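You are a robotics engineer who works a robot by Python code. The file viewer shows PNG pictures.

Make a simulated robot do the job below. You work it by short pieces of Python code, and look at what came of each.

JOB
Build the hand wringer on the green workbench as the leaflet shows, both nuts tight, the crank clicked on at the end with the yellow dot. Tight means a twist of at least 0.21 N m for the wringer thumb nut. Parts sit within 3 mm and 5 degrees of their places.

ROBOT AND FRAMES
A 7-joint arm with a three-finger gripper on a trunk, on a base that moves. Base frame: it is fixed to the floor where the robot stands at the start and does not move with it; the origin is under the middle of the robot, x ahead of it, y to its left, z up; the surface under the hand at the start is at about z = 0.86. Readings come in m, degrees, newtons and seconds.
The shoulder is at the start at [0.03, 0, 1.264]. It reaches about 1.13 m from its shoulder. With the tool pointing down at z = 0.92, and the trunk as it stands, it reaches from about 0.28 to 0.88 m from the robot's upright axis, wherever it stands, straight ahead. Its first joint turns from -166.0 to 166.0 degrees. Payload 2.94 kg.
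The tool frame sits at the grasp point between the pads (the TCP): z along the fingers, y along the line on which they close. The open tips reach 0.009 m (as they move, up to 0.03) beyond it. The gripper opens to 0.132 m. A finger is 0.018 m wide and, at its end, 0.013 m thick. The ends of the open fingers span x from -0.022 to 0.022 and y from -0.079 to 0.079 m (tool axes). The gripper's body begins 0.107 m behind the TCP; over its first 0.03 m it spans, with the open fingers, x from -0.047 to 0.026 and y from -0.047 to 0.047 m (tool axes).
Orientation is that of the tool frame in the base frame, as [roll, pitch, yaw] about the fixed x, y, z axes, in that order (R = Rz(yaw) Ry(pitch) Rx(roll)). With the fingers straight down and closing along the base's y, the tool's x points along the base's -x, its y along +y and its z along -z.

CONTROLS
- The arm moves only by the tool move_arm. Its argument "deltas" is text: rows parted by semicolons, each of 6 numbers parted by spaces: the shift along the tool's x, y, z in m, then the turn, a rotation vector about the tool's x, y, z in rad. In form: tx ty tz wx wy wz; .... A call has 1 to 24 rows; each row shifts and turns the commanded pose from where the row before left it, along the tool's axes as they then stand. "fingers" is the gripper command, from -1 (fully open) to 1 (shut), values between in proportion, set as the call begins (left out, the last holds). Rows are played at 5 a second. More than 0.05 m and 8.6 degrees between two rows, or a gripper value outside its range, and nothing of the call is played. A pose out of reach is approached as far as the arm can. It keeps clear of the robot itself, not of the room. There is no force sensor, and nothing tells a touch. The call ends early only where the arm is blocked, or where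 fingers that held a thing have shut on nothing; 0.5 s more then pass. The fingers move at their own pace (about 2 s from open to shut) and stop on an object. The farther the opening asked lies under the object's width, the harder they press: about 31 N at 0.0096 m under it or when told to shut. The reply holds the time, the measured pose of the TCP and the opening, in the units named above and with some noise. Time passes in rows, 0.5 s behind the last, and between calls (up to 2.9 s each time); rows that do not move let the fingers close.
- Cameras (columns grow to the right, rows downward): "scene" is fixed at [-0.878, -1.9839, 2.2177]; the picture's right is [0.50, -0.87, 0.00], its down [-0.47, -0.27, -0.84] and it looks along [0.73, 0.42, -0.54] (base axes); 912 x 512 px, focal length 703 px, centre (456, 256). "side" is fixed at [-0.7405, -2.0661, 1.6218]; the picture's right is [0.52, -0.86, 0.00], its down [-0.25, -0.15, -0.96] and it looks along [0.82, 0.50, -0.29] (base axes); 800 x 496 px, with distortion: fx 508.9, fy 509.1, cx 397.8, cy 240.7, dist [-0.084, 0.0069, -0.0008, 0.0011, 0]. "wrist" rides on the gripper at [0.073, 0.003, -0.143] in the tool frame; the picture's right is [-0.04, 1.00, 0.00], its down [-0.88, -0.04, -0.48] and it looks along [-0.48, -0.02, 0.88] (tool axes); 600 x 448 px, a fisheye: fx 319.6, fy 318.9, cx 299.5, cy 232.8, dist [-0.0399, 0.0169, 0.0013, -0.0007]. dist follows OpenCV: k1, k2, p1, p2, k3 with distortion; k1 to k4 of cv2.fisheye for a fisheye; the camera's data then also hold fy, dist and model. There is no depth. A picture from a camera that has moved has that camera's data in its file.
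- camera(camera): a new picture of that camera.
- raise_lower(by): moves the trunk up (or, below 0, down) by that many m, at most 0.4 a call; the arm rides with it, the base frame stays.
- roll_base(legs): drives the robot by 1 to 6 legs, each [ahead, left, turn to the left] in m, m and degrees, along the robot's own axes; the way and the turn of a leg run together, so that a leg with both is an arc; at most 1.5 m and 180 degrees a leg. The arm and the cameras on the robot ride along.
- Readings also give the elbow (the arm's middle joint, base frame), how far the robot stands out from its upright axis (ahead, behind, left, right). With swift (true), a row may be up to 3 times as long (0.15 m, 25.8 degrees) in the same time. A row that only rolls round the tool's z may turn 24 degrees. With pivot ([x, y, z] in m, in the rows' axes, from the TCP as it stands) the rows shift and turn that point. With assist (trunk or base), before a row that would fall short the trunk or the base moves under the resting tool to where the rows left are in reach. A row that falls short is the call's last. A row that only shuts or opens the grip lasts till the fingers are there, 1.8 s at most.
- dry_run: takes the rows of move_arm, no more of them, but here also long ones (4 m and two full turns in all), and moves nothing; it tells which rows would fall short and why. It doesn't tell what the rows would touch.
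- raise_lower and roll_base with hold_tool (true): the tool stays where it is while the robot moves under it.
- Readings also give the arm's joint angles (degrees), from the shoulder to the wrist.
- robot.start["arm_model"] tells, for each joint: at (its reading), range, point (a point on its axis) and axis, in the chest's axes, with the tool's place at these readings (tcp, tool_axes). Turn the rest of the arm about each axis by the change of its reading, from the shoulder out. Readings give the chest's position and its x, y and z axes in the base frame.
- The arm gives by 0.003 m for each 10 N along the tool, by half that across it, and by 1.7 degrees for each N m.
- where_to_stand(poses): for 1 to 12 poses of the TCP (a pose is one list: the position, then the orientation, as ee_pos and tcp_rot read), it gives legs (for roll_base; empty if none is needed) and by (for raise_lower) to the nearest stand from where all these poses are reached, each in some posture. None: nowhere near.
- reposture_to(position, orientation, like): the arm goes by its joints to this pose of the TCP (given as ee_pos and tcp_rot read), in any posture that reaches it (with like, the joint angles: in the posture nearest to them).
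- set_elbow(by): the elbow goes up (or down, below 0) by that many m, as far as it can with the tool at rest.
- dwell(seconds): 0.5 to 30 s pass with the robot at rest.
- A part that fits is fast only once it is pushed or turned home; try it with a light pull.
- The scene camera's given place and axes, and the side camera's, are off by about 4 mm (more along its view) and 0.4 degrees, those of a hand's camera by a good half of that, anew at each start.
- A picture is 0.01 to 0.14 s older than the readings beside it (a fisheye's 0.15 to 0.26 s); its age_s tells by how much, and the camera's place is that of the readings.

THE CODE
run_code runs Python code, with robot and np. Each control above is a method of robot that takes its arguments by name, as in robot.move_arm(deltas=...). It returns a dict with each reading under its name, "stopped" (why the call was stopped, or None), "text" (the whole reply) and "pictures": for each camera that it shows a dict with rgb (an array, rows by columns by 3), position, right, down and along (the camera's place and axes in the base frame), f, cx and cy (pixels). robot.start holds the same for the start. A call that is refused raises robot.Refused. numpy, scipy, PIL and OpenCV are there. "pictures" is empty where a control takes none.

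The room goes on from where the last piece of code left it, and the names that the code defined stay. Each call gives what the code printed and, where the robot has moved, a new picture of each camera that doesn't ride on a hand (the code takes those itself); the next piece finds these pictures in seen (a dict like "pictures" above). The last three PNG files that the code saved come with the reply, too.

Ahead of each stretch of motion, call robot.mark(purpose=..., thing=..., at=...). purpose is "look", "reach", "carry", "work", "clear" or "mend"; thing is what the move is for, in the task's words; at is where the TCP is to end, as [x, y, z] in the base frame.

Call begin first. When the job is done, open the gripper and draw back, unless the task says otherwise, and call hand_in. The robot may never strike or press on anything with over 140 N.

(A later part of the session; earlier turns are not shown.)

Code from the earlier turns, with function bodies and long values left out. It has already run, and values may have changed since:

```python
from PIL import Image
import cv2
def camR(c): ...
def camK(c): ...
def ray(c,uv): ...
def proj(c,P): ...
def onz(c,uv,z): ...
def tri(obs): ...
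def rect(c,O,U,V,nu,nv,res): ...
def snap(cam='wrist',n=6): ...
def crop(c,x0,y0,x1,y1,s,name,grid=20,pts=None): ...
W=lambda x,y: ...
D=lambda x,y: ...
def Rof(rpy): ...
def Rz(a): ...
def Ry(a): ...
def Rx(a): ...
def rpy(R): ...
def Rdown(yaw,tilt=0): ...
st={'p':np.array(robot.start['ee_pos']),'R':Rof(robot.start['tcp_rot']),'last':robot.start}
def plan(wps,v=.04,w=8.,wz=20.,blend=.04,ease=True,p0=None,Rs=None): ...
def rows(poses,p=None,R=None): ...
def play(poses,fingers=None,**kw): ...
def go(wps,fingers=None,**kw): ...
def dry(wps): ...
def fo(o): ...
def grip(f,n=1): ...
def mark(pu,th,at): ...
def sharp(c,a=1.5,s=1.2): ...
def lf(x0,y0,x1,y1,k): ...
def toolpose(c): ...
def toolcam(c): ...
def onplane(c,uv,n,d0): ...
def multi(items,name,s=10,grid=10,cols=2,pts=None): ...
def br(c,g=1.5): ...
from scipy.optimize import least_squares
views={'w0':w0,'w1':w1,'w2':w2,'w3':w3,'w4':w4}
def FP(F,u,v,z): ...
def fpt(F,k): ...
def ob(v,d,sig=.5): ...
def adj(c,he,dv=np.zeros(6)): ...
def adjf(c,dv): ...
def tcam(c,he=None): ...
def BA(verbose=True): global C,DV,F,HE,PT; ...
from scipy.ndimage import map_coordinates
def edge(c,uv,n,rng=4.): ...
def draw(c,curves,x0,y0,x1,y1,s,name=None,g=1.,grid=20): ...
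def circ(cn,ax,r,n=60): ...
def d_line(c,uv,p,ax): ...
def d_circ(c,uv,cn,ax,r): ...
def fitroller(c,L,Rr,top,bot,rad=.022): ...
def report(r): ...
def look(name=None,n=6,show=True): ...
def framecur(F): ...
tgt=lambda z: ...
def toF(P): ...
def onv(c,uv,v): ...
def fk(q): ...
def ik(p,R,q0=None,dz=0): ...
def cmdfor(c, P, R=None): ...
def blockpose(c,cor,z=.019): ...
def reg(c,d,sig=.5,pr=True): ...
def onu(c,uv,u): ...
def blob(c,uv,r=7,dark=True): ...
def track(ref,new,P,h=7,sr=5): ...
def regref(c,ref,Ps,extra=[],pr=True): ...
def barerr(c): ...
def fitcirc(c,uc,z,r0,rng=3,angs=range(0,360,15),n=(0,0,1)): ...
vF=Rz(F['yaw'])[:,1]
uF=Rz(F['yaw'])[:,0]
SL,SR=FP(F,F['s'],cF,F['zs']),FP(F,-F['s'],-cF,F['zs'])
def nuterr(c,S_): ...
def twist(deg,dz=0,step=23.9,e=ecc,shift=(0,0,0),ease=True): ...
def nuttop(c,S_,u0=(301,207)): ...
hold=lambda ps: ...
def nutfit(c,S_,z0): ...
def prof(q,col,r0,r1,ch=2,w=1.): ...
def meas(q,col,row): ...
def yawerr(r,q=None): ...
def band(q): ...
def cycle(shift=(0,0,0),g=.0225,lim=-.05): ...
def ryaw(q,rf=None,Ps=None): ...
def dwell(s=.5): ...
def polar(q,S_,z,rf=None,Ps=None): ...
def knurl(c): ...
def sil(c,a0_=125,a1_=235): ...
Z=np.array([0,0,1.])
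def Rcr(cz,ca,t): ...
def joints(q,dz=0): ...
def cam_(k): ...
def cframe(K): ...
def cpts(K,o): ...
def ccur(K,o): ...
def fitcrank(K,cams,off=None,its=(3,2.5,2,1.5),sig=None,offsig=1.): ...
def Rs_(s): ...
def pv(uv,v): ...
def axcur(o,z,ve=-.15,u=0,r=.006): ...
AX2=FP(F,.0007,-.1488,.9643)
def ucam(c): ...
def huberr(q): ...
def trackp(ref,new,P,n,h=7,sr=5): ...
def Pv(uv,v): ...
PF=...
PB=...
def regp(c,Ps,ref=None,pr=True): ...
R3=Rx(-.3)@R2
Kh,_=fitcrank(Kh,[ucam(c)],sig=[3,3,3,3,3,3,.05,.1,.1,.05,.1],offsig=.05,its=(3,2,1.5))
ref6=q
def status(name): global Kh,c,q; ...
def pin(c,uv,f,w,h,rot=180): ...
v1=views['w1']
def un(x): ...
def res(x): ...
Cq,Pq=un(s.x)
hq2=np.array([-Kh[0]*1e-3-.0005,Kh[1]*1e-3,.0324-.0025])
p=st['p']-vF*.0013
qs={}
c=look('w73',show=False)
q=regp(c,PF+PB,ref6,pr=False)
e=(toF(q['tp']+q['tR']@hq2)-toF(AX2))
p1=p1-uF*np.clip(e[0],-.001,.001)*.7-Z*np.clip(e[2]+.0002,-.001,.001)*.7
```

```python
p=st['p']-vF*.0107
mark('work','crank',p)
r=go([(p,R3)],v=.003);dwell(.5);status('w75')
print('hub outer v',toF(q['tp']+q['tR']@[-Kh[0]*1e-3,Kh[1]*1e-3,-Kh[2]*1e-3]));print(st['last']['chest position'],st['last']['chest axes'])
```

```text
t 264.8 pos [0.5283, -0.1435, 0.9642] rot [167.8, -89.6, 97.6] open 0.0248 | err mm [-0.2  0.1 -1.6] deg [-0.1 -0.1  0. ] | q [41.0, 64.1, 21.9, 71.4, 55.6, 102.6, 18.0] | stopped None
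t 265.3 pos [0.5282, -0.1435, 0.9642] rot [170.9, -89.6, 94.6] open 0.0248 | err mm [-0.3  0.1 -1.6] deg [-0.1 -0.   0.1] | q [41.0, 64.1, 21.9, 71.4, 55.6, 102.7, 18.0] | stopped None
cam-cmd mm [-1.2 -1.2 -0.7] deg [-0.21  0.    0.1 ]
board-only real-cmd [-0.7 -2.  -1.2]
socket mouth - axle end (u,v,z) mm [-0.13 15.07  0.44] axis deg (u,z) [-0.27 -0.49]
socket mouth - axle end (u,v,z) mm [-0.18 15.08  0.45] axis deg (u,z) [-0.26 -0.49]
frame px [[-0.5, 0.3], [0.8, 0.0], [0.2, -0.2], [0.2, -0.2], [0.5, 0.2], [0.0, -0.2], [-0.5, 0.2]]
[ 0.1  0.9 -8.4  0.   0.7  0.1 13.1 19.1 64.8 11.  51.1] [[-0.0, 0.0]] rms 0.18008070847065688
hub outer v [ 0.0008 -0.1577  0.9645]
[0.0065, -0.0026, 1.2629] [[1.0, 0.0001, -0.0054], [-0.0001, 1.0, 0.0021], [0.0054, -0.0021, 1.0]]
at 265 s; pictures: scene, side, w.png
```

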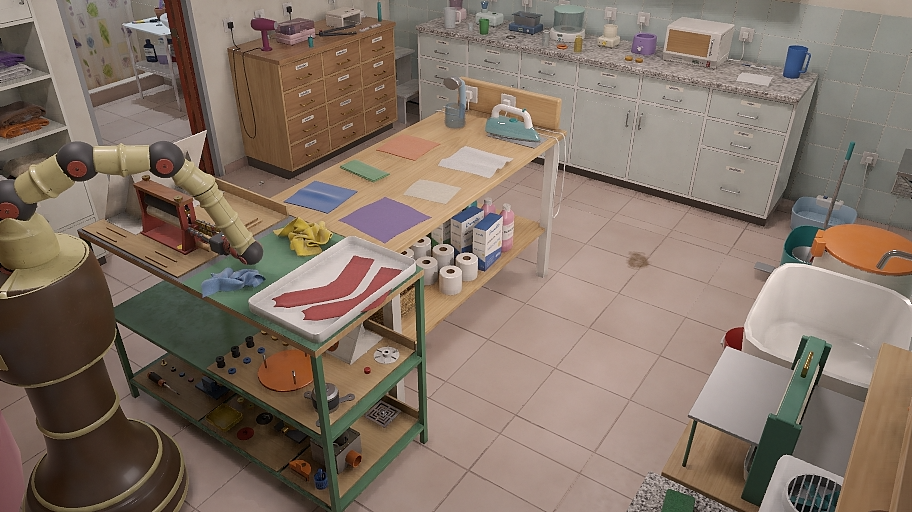

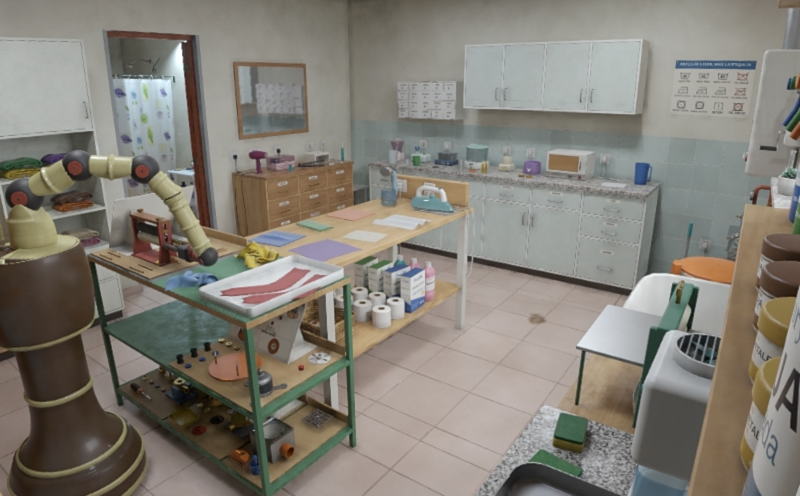

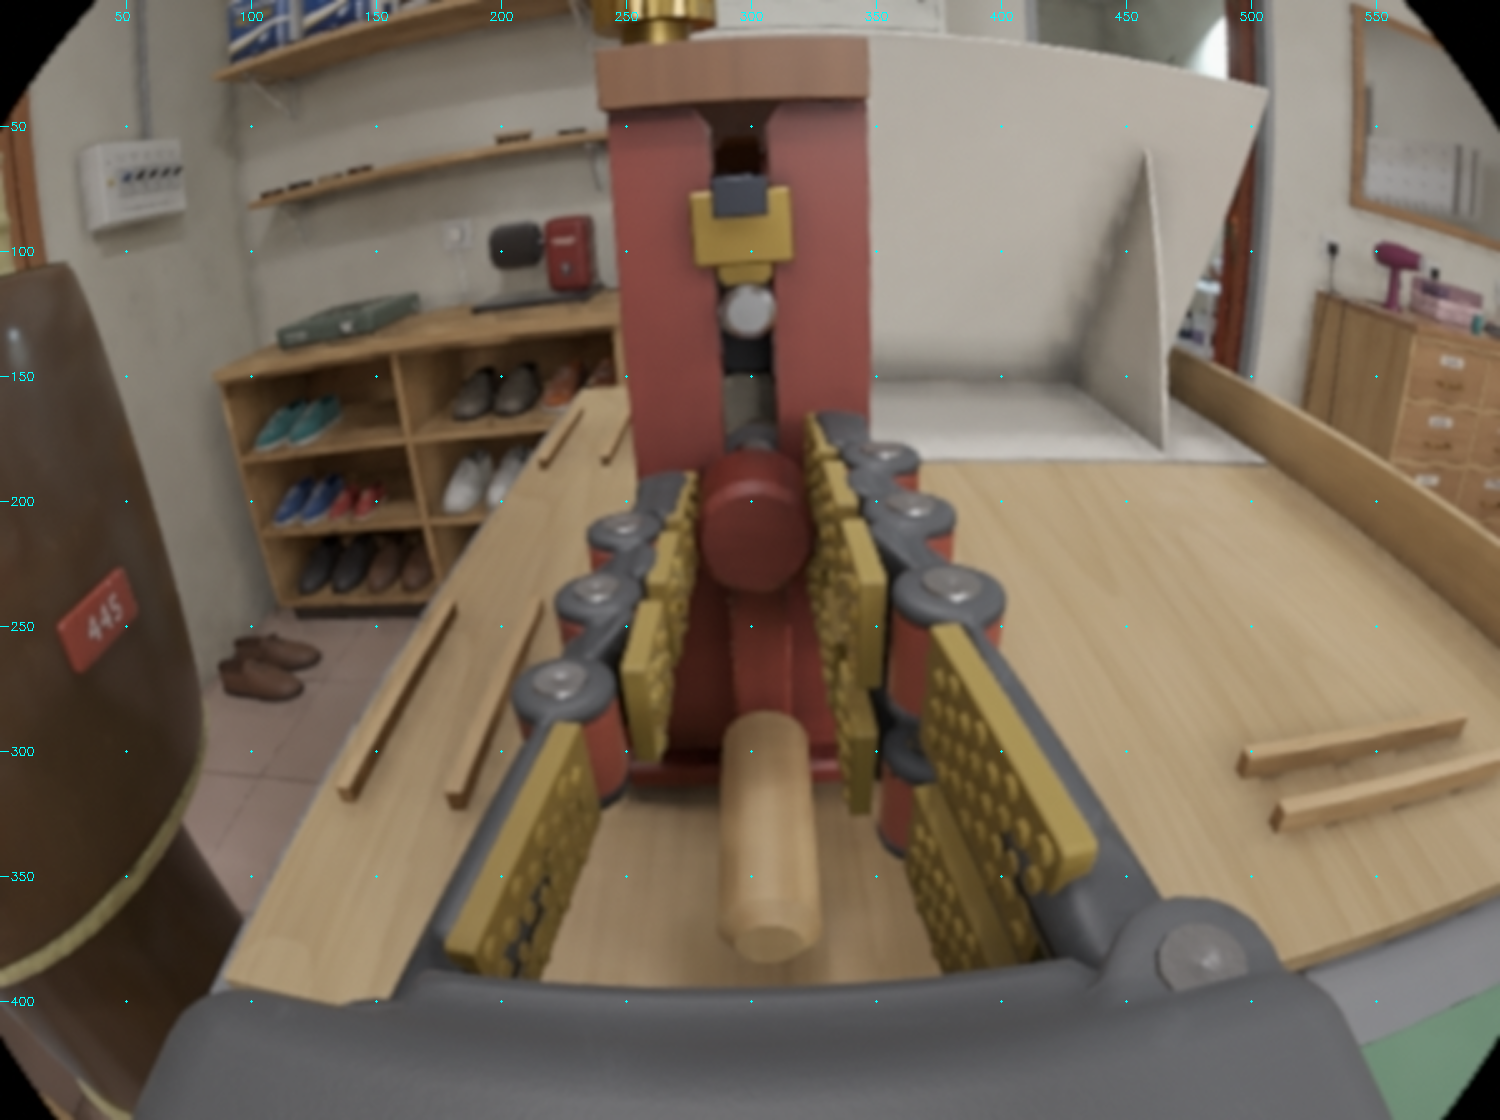

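```python
im=pin(v1,(262,38),2200,1600,600)
src=np.float32([(116,195),(1191,162),(1151,510),(167,552)]);dst=np.float32([(-131,-50),(131,-50),(131,50),(-131,50)])
Hm=cv2.getPerspectiveTransform(src,dst)
print(cv2.perspectiveTransform(np.float32([[(203,318),(1101,403),(1177,342),(1257,338),(1450,334)]]),Hm))
S=np.array([[10,0,-900],[0,10,550],[0,0,1.]]);o=cv2.warpPerspective(im,S@Hm,(1300,1100),flags=cv2.INTER_CUBIC)
for v in range(90,220,5):
    cv2.line(o,((v-90)*10,545),((v-90)*10,555),(0,255,0),1);cv2.putText(o,str(v),((v-90)*10-14,575),0,.4,(0,160,0))
Image.fromarray(o).save('z.png')
```

```text
[[[-114.2128  -16.8896]
  [ 114.2774   16.6536]
  [ 132.7738   -0.3725]
  [ 153.9216   -0.6759]
  [ 205.6617    0.2336]]]
at 265 s; pictures: z.png
```

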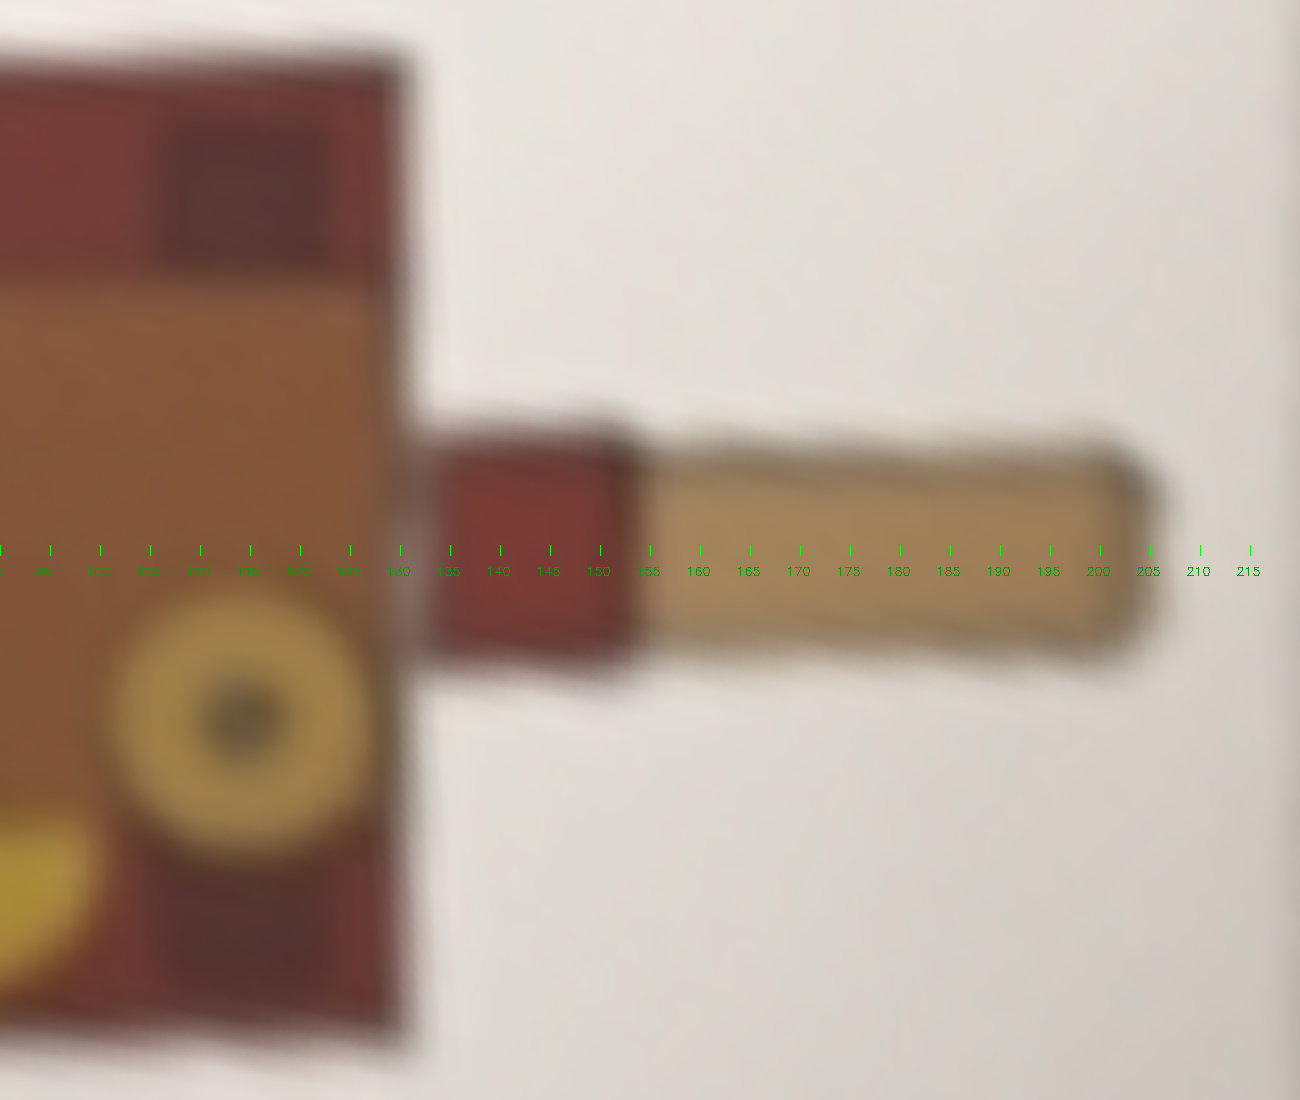

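```python
pe=FP(F,0,-.215,1.13);Re=Rcr(-vF,-Z,60)
mark('clear','crank',pe)
r=grip(fo(.05));c=look('w76',show=False);q=regp(c,PF+PB,ref6,pr=False);print('tcp',toF(q['tp']),'real-cmd',np.round((q['tp']-q['cp'])*1e3,1),st['last']['chest axes'])
Kh,_=fitcrank(Kh+np.array([0,0,-2,0,0,0,0,0,0,0,0]),[ucam(c)],sig=[3,3,3,3,3,3,.005,.01,.01,.005,.01],offsig=.05,its=(4,3,2,1.5))
print('hub outer v',toF(q['tp']+q['tR']@[-Kh[0]*1e-3,Kh[1]*1e-3,-Kh[2]*1e-3]))
draw(ucam(c),ccur(Kh,ucam(c)['position']),200,140,400,400,4,'z.png',1.2,20)
r=go([(st['p']-vF*.04+[0,0,.008],R3,.015),(pe,Re,.03)],blend=.03);dwell(.5)
c=look('w77')
```

```text
t 266.2 pos [0.5275, -0.1453, 0.9631] rot [-175.7, -89.7, 81.1] open 0.05 | err mm [-1.  -1.7 -2.7] deg [0. 0. 0.] | q [41.0, 64.3, 21.9, 71.3, 55.6, 102.7, 18.2] | stopped None
cam-cmd mm [-1.  -2.7 -0.9] deg [-0.06  0.05  0.04]
tcp [-0.0012 -0.1683  0.9647] real-cmd [-2.1 -4.1 -1. ] [[1.0, -0.0001, -0.0051], [0.0001, 1.0, 0.0025], [0.0051, -0.0025, 1.0]]
[  0.4   1.8 -10.7   0.3   0.7   0.1  13.1  19.1  64.8  11.   51.1] [[0.0, 0.0]] rms 0.16024295829322308
hub outer v [ 0.0006 -0.1576  0.9642]
t 269.8 pos [0.5212, -0.1962, 1.1267] rot [179.7, -29.9, 85.4] open 0.0502 | err mm [-2.6 -1.9 -3.3] deg [-0.1 -0.3 -0.1] | q [34.6, 20.5, 18.7, 95.0, 28.9, 64.6, 43.1] | stopped None
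t 270.3 pos [0.5202, -0.1955, 1.1279] rot [179.7, -29.9, 85.4] open 0.0502 | err mm [-3.6 -1.2 -2.1] deg [-0.1 -0.3 -0.1] | q [34.6, 20.4, 18.7, 95.1, 28.9, 64.6, 43.0] | stopped None
cam-cmd mm [-2.1 -3.2 -1.2] deg [-0.04 -0.1  -0.06]
at 270 s; pictures: scene, side, z.png, w.png
```

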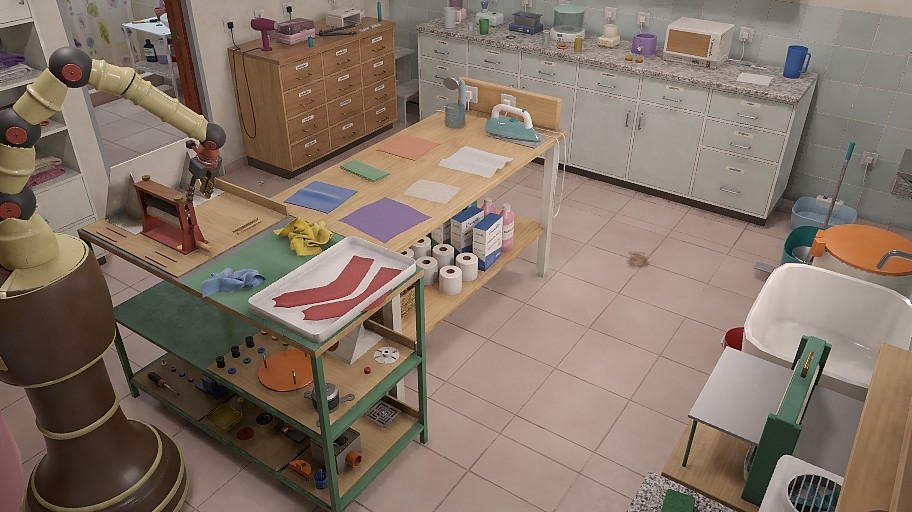

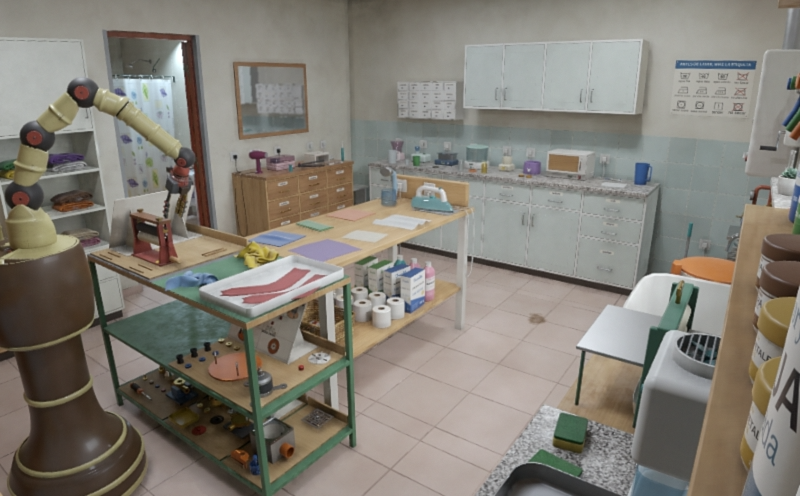

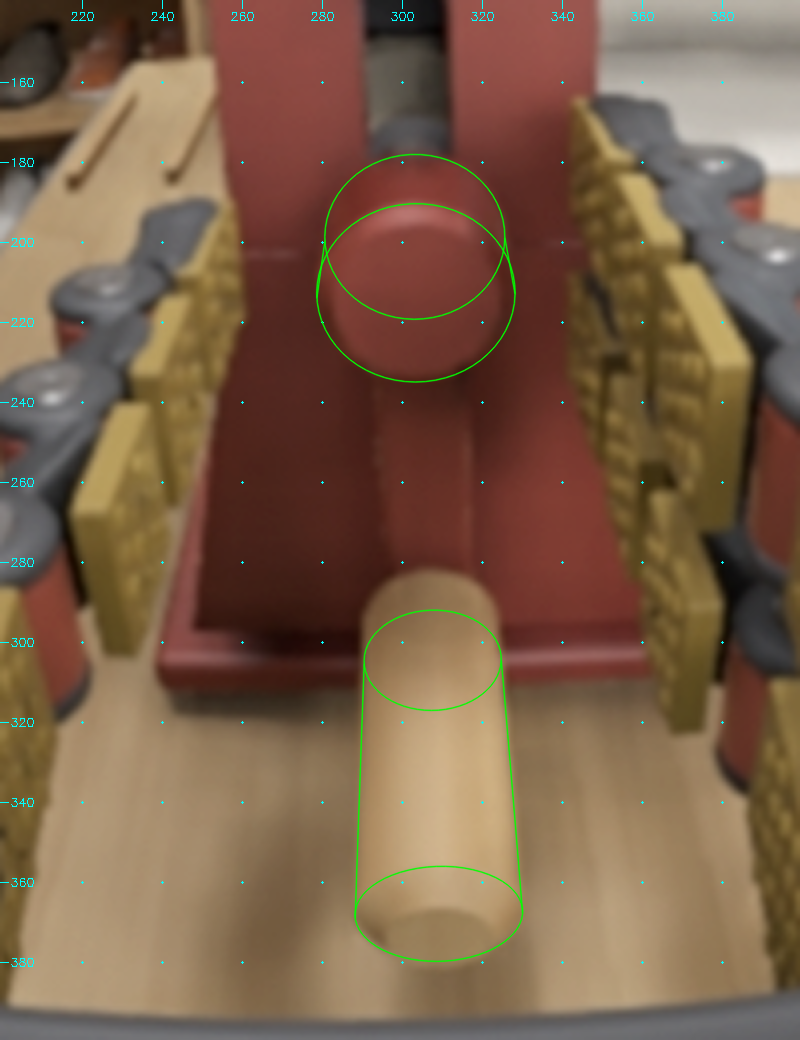

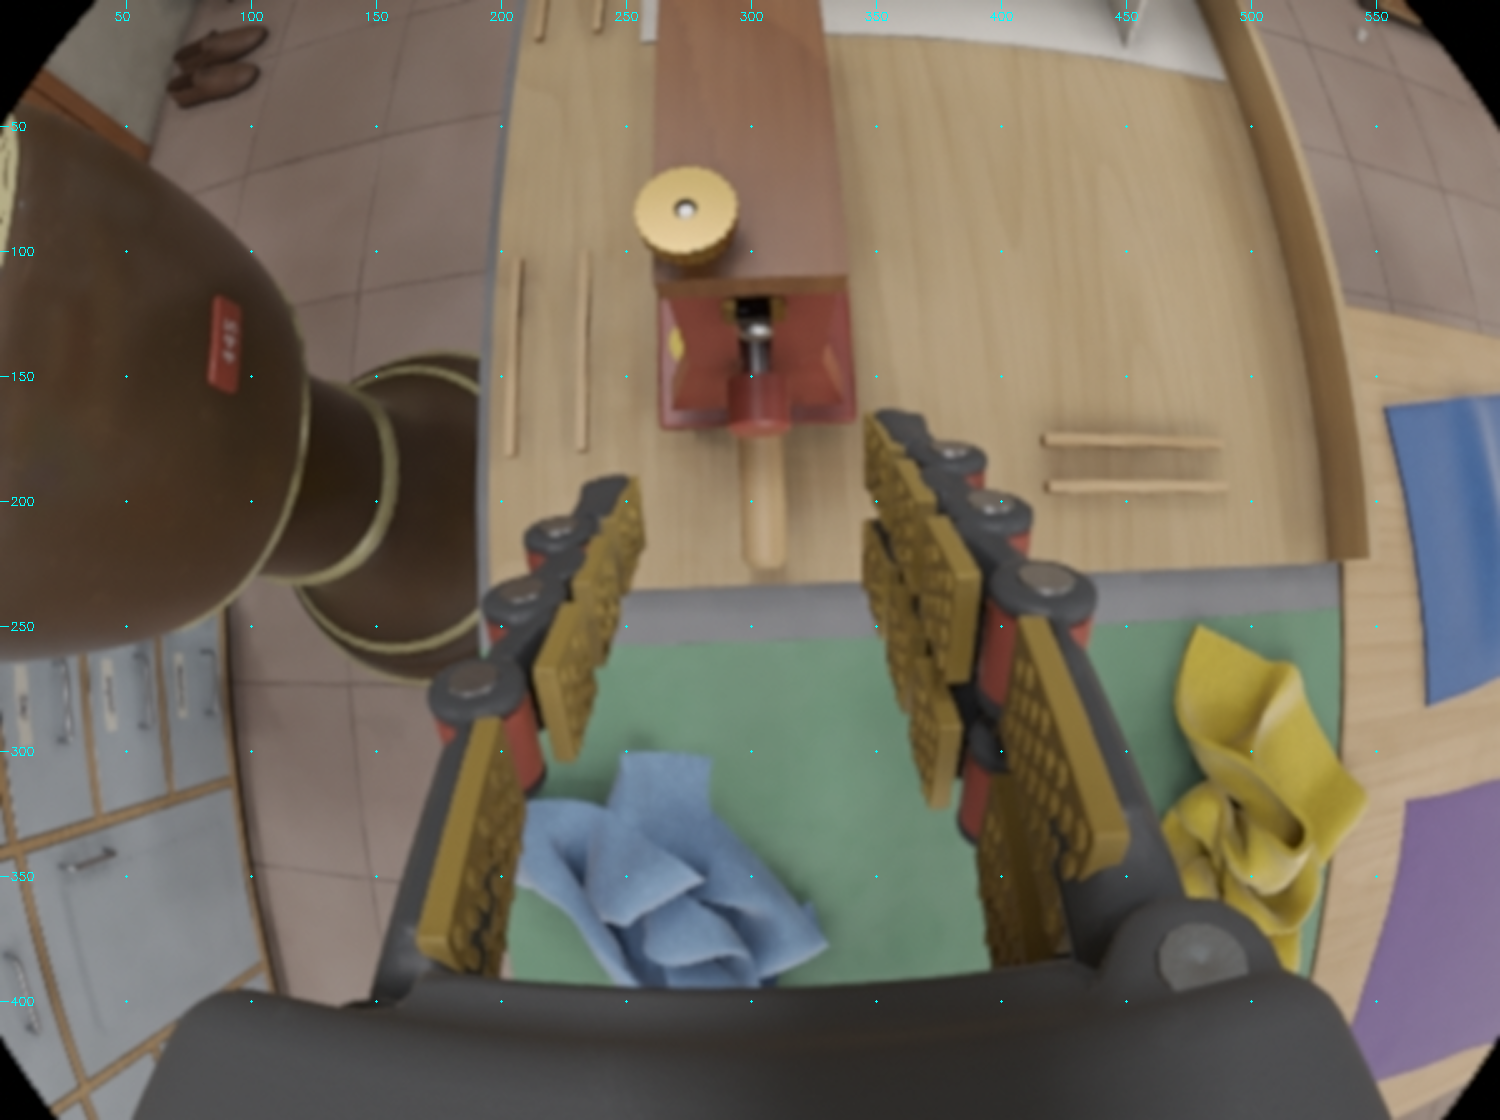

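```python
c=views['w77'];print(blob(c,W(686,210),5,False))
d={'bR1':W(846,275),'bR2':W(657,282),'rA':W(512,456),'rB':W(582,451),'s1':W(1046,439),'s2':W(1049,486)}
A_=np.array([Pq[k] for k in d]+[SR-[0,0,.001]]);B_=np.array(list(d.values())+[W(686,210.5)])
s=least_squares(lambda x:np.r_[((proj(adj(c,HE,x),A_)-B_)/.5).ravel(),x/np.array([1.2,1.2,1.2,.12,.12,.12])],np.zeros(6),loss='soft_l1');q=adj(c,HE,s.x);print(np.round(s.x,2),np.round(s.fun[:-6]*.5,1))
for n,uv,z in [('stud',W(686,210.5),1.085),('bar end',W(752,278),1.071),('hub inner top',edge(c,W(758,375),(0,1),3)[0],.978),('handle end',edge(c,W(765,569),(0,1),3)[0],.894),('base end bottom',edge(c,W(700,429),(0,1),2)[0],.872)]: print(n,uv,np.round(toF(onz(q,uv,z)),4))
cu=[circ(FP(F,0,-.1343,.965),vF,.013),circ(FP(F,0,-.1543,.965),vF,.013),circ(FP(F,0,-.206,.900),vF,.008)]
draw(q,cu,250,60,360,240,7,'z.png',1.2,10)
sc=snap('scene',8);sd=snap('side',8)
multi([(sc,100,150,260,280),(sd,100,185,220,285)],'z0.png',6,1000)
```

```text
[273.9717  84.3271]
[-0.42  1.3   1.15  0.14  0.03 -0.12] [ 1.   0.5 -1.7 -0.4 -0.1 -0.3  0.  -1.  -0.3  0.4  0.3 -0.1 -0.   0.1]
stud (274.1, 83.9) [-0.0177 -0.1148  1.085 ]
bar end (300.5, 110.9) [ 0.0001 -0.1318  1.071 ]
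hub inner top [302.9    148.8226] [ 0.0006 -0.1336  0.978 ]
handle end [305.7  226.55] [ 0.     -0.2083  0.894 ]
base end bottom [279.7    172.3972] [-0.0316 -0.1333  0.872 ]
at 270 s; pictures: z.png, z0.png
```

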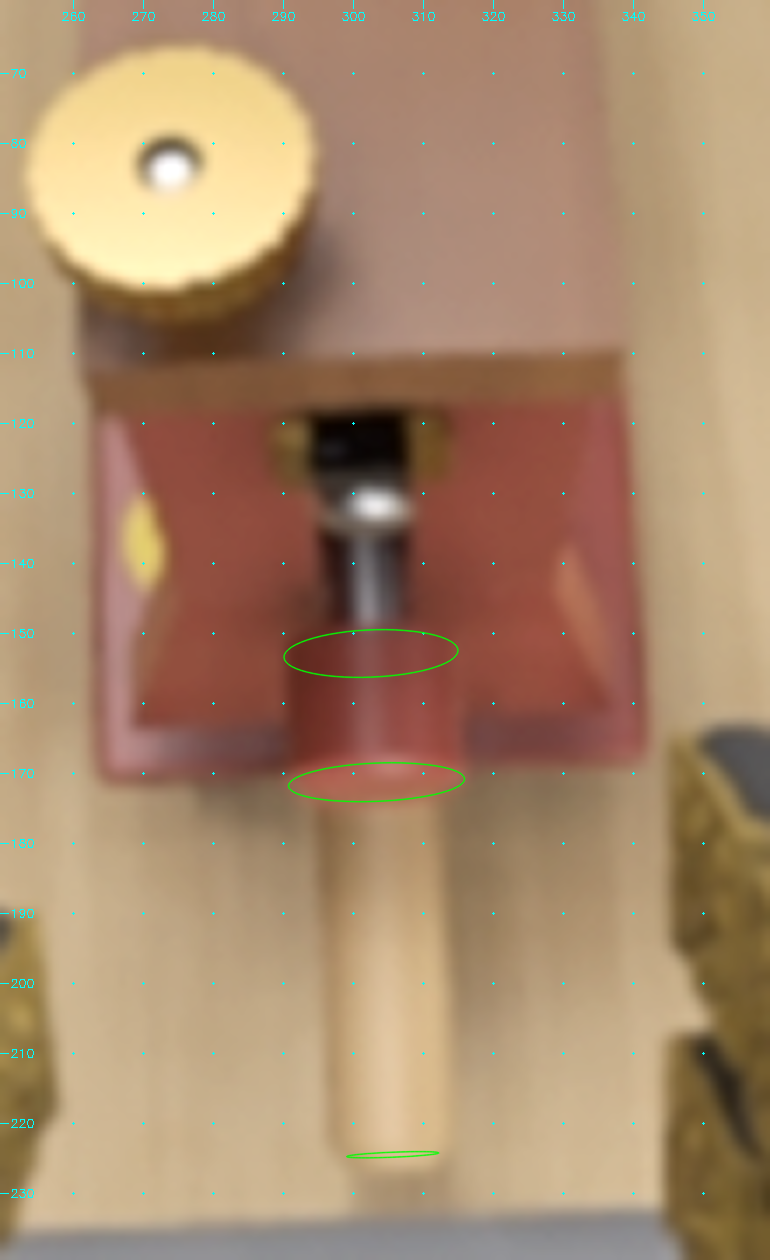

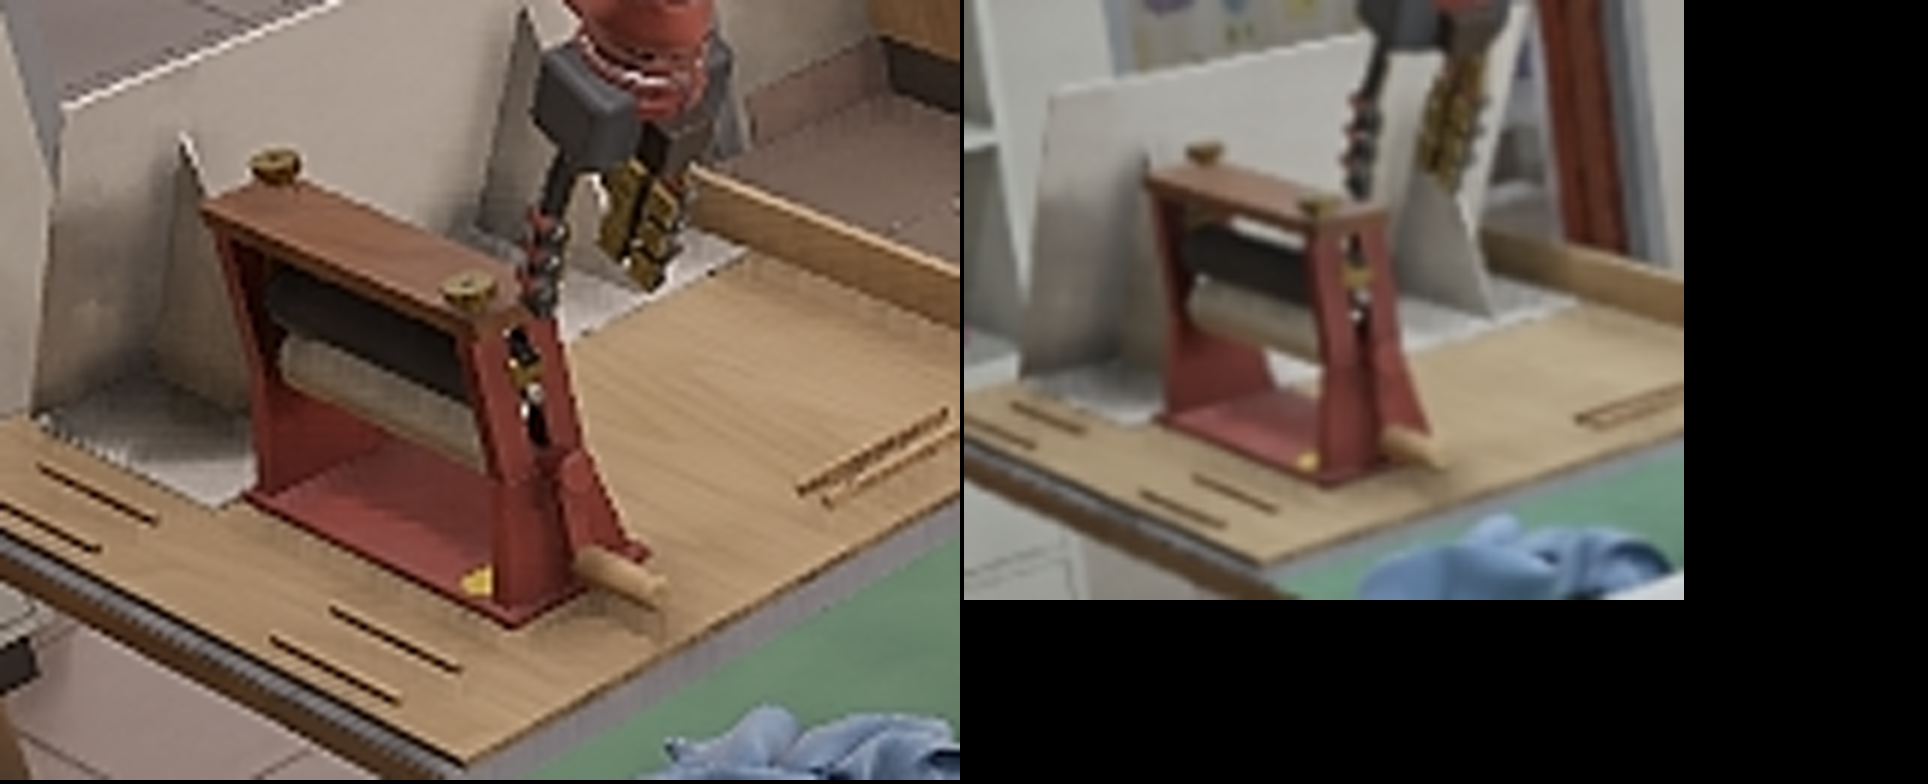

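Request:
hand_in()

```text
Handed in.
```

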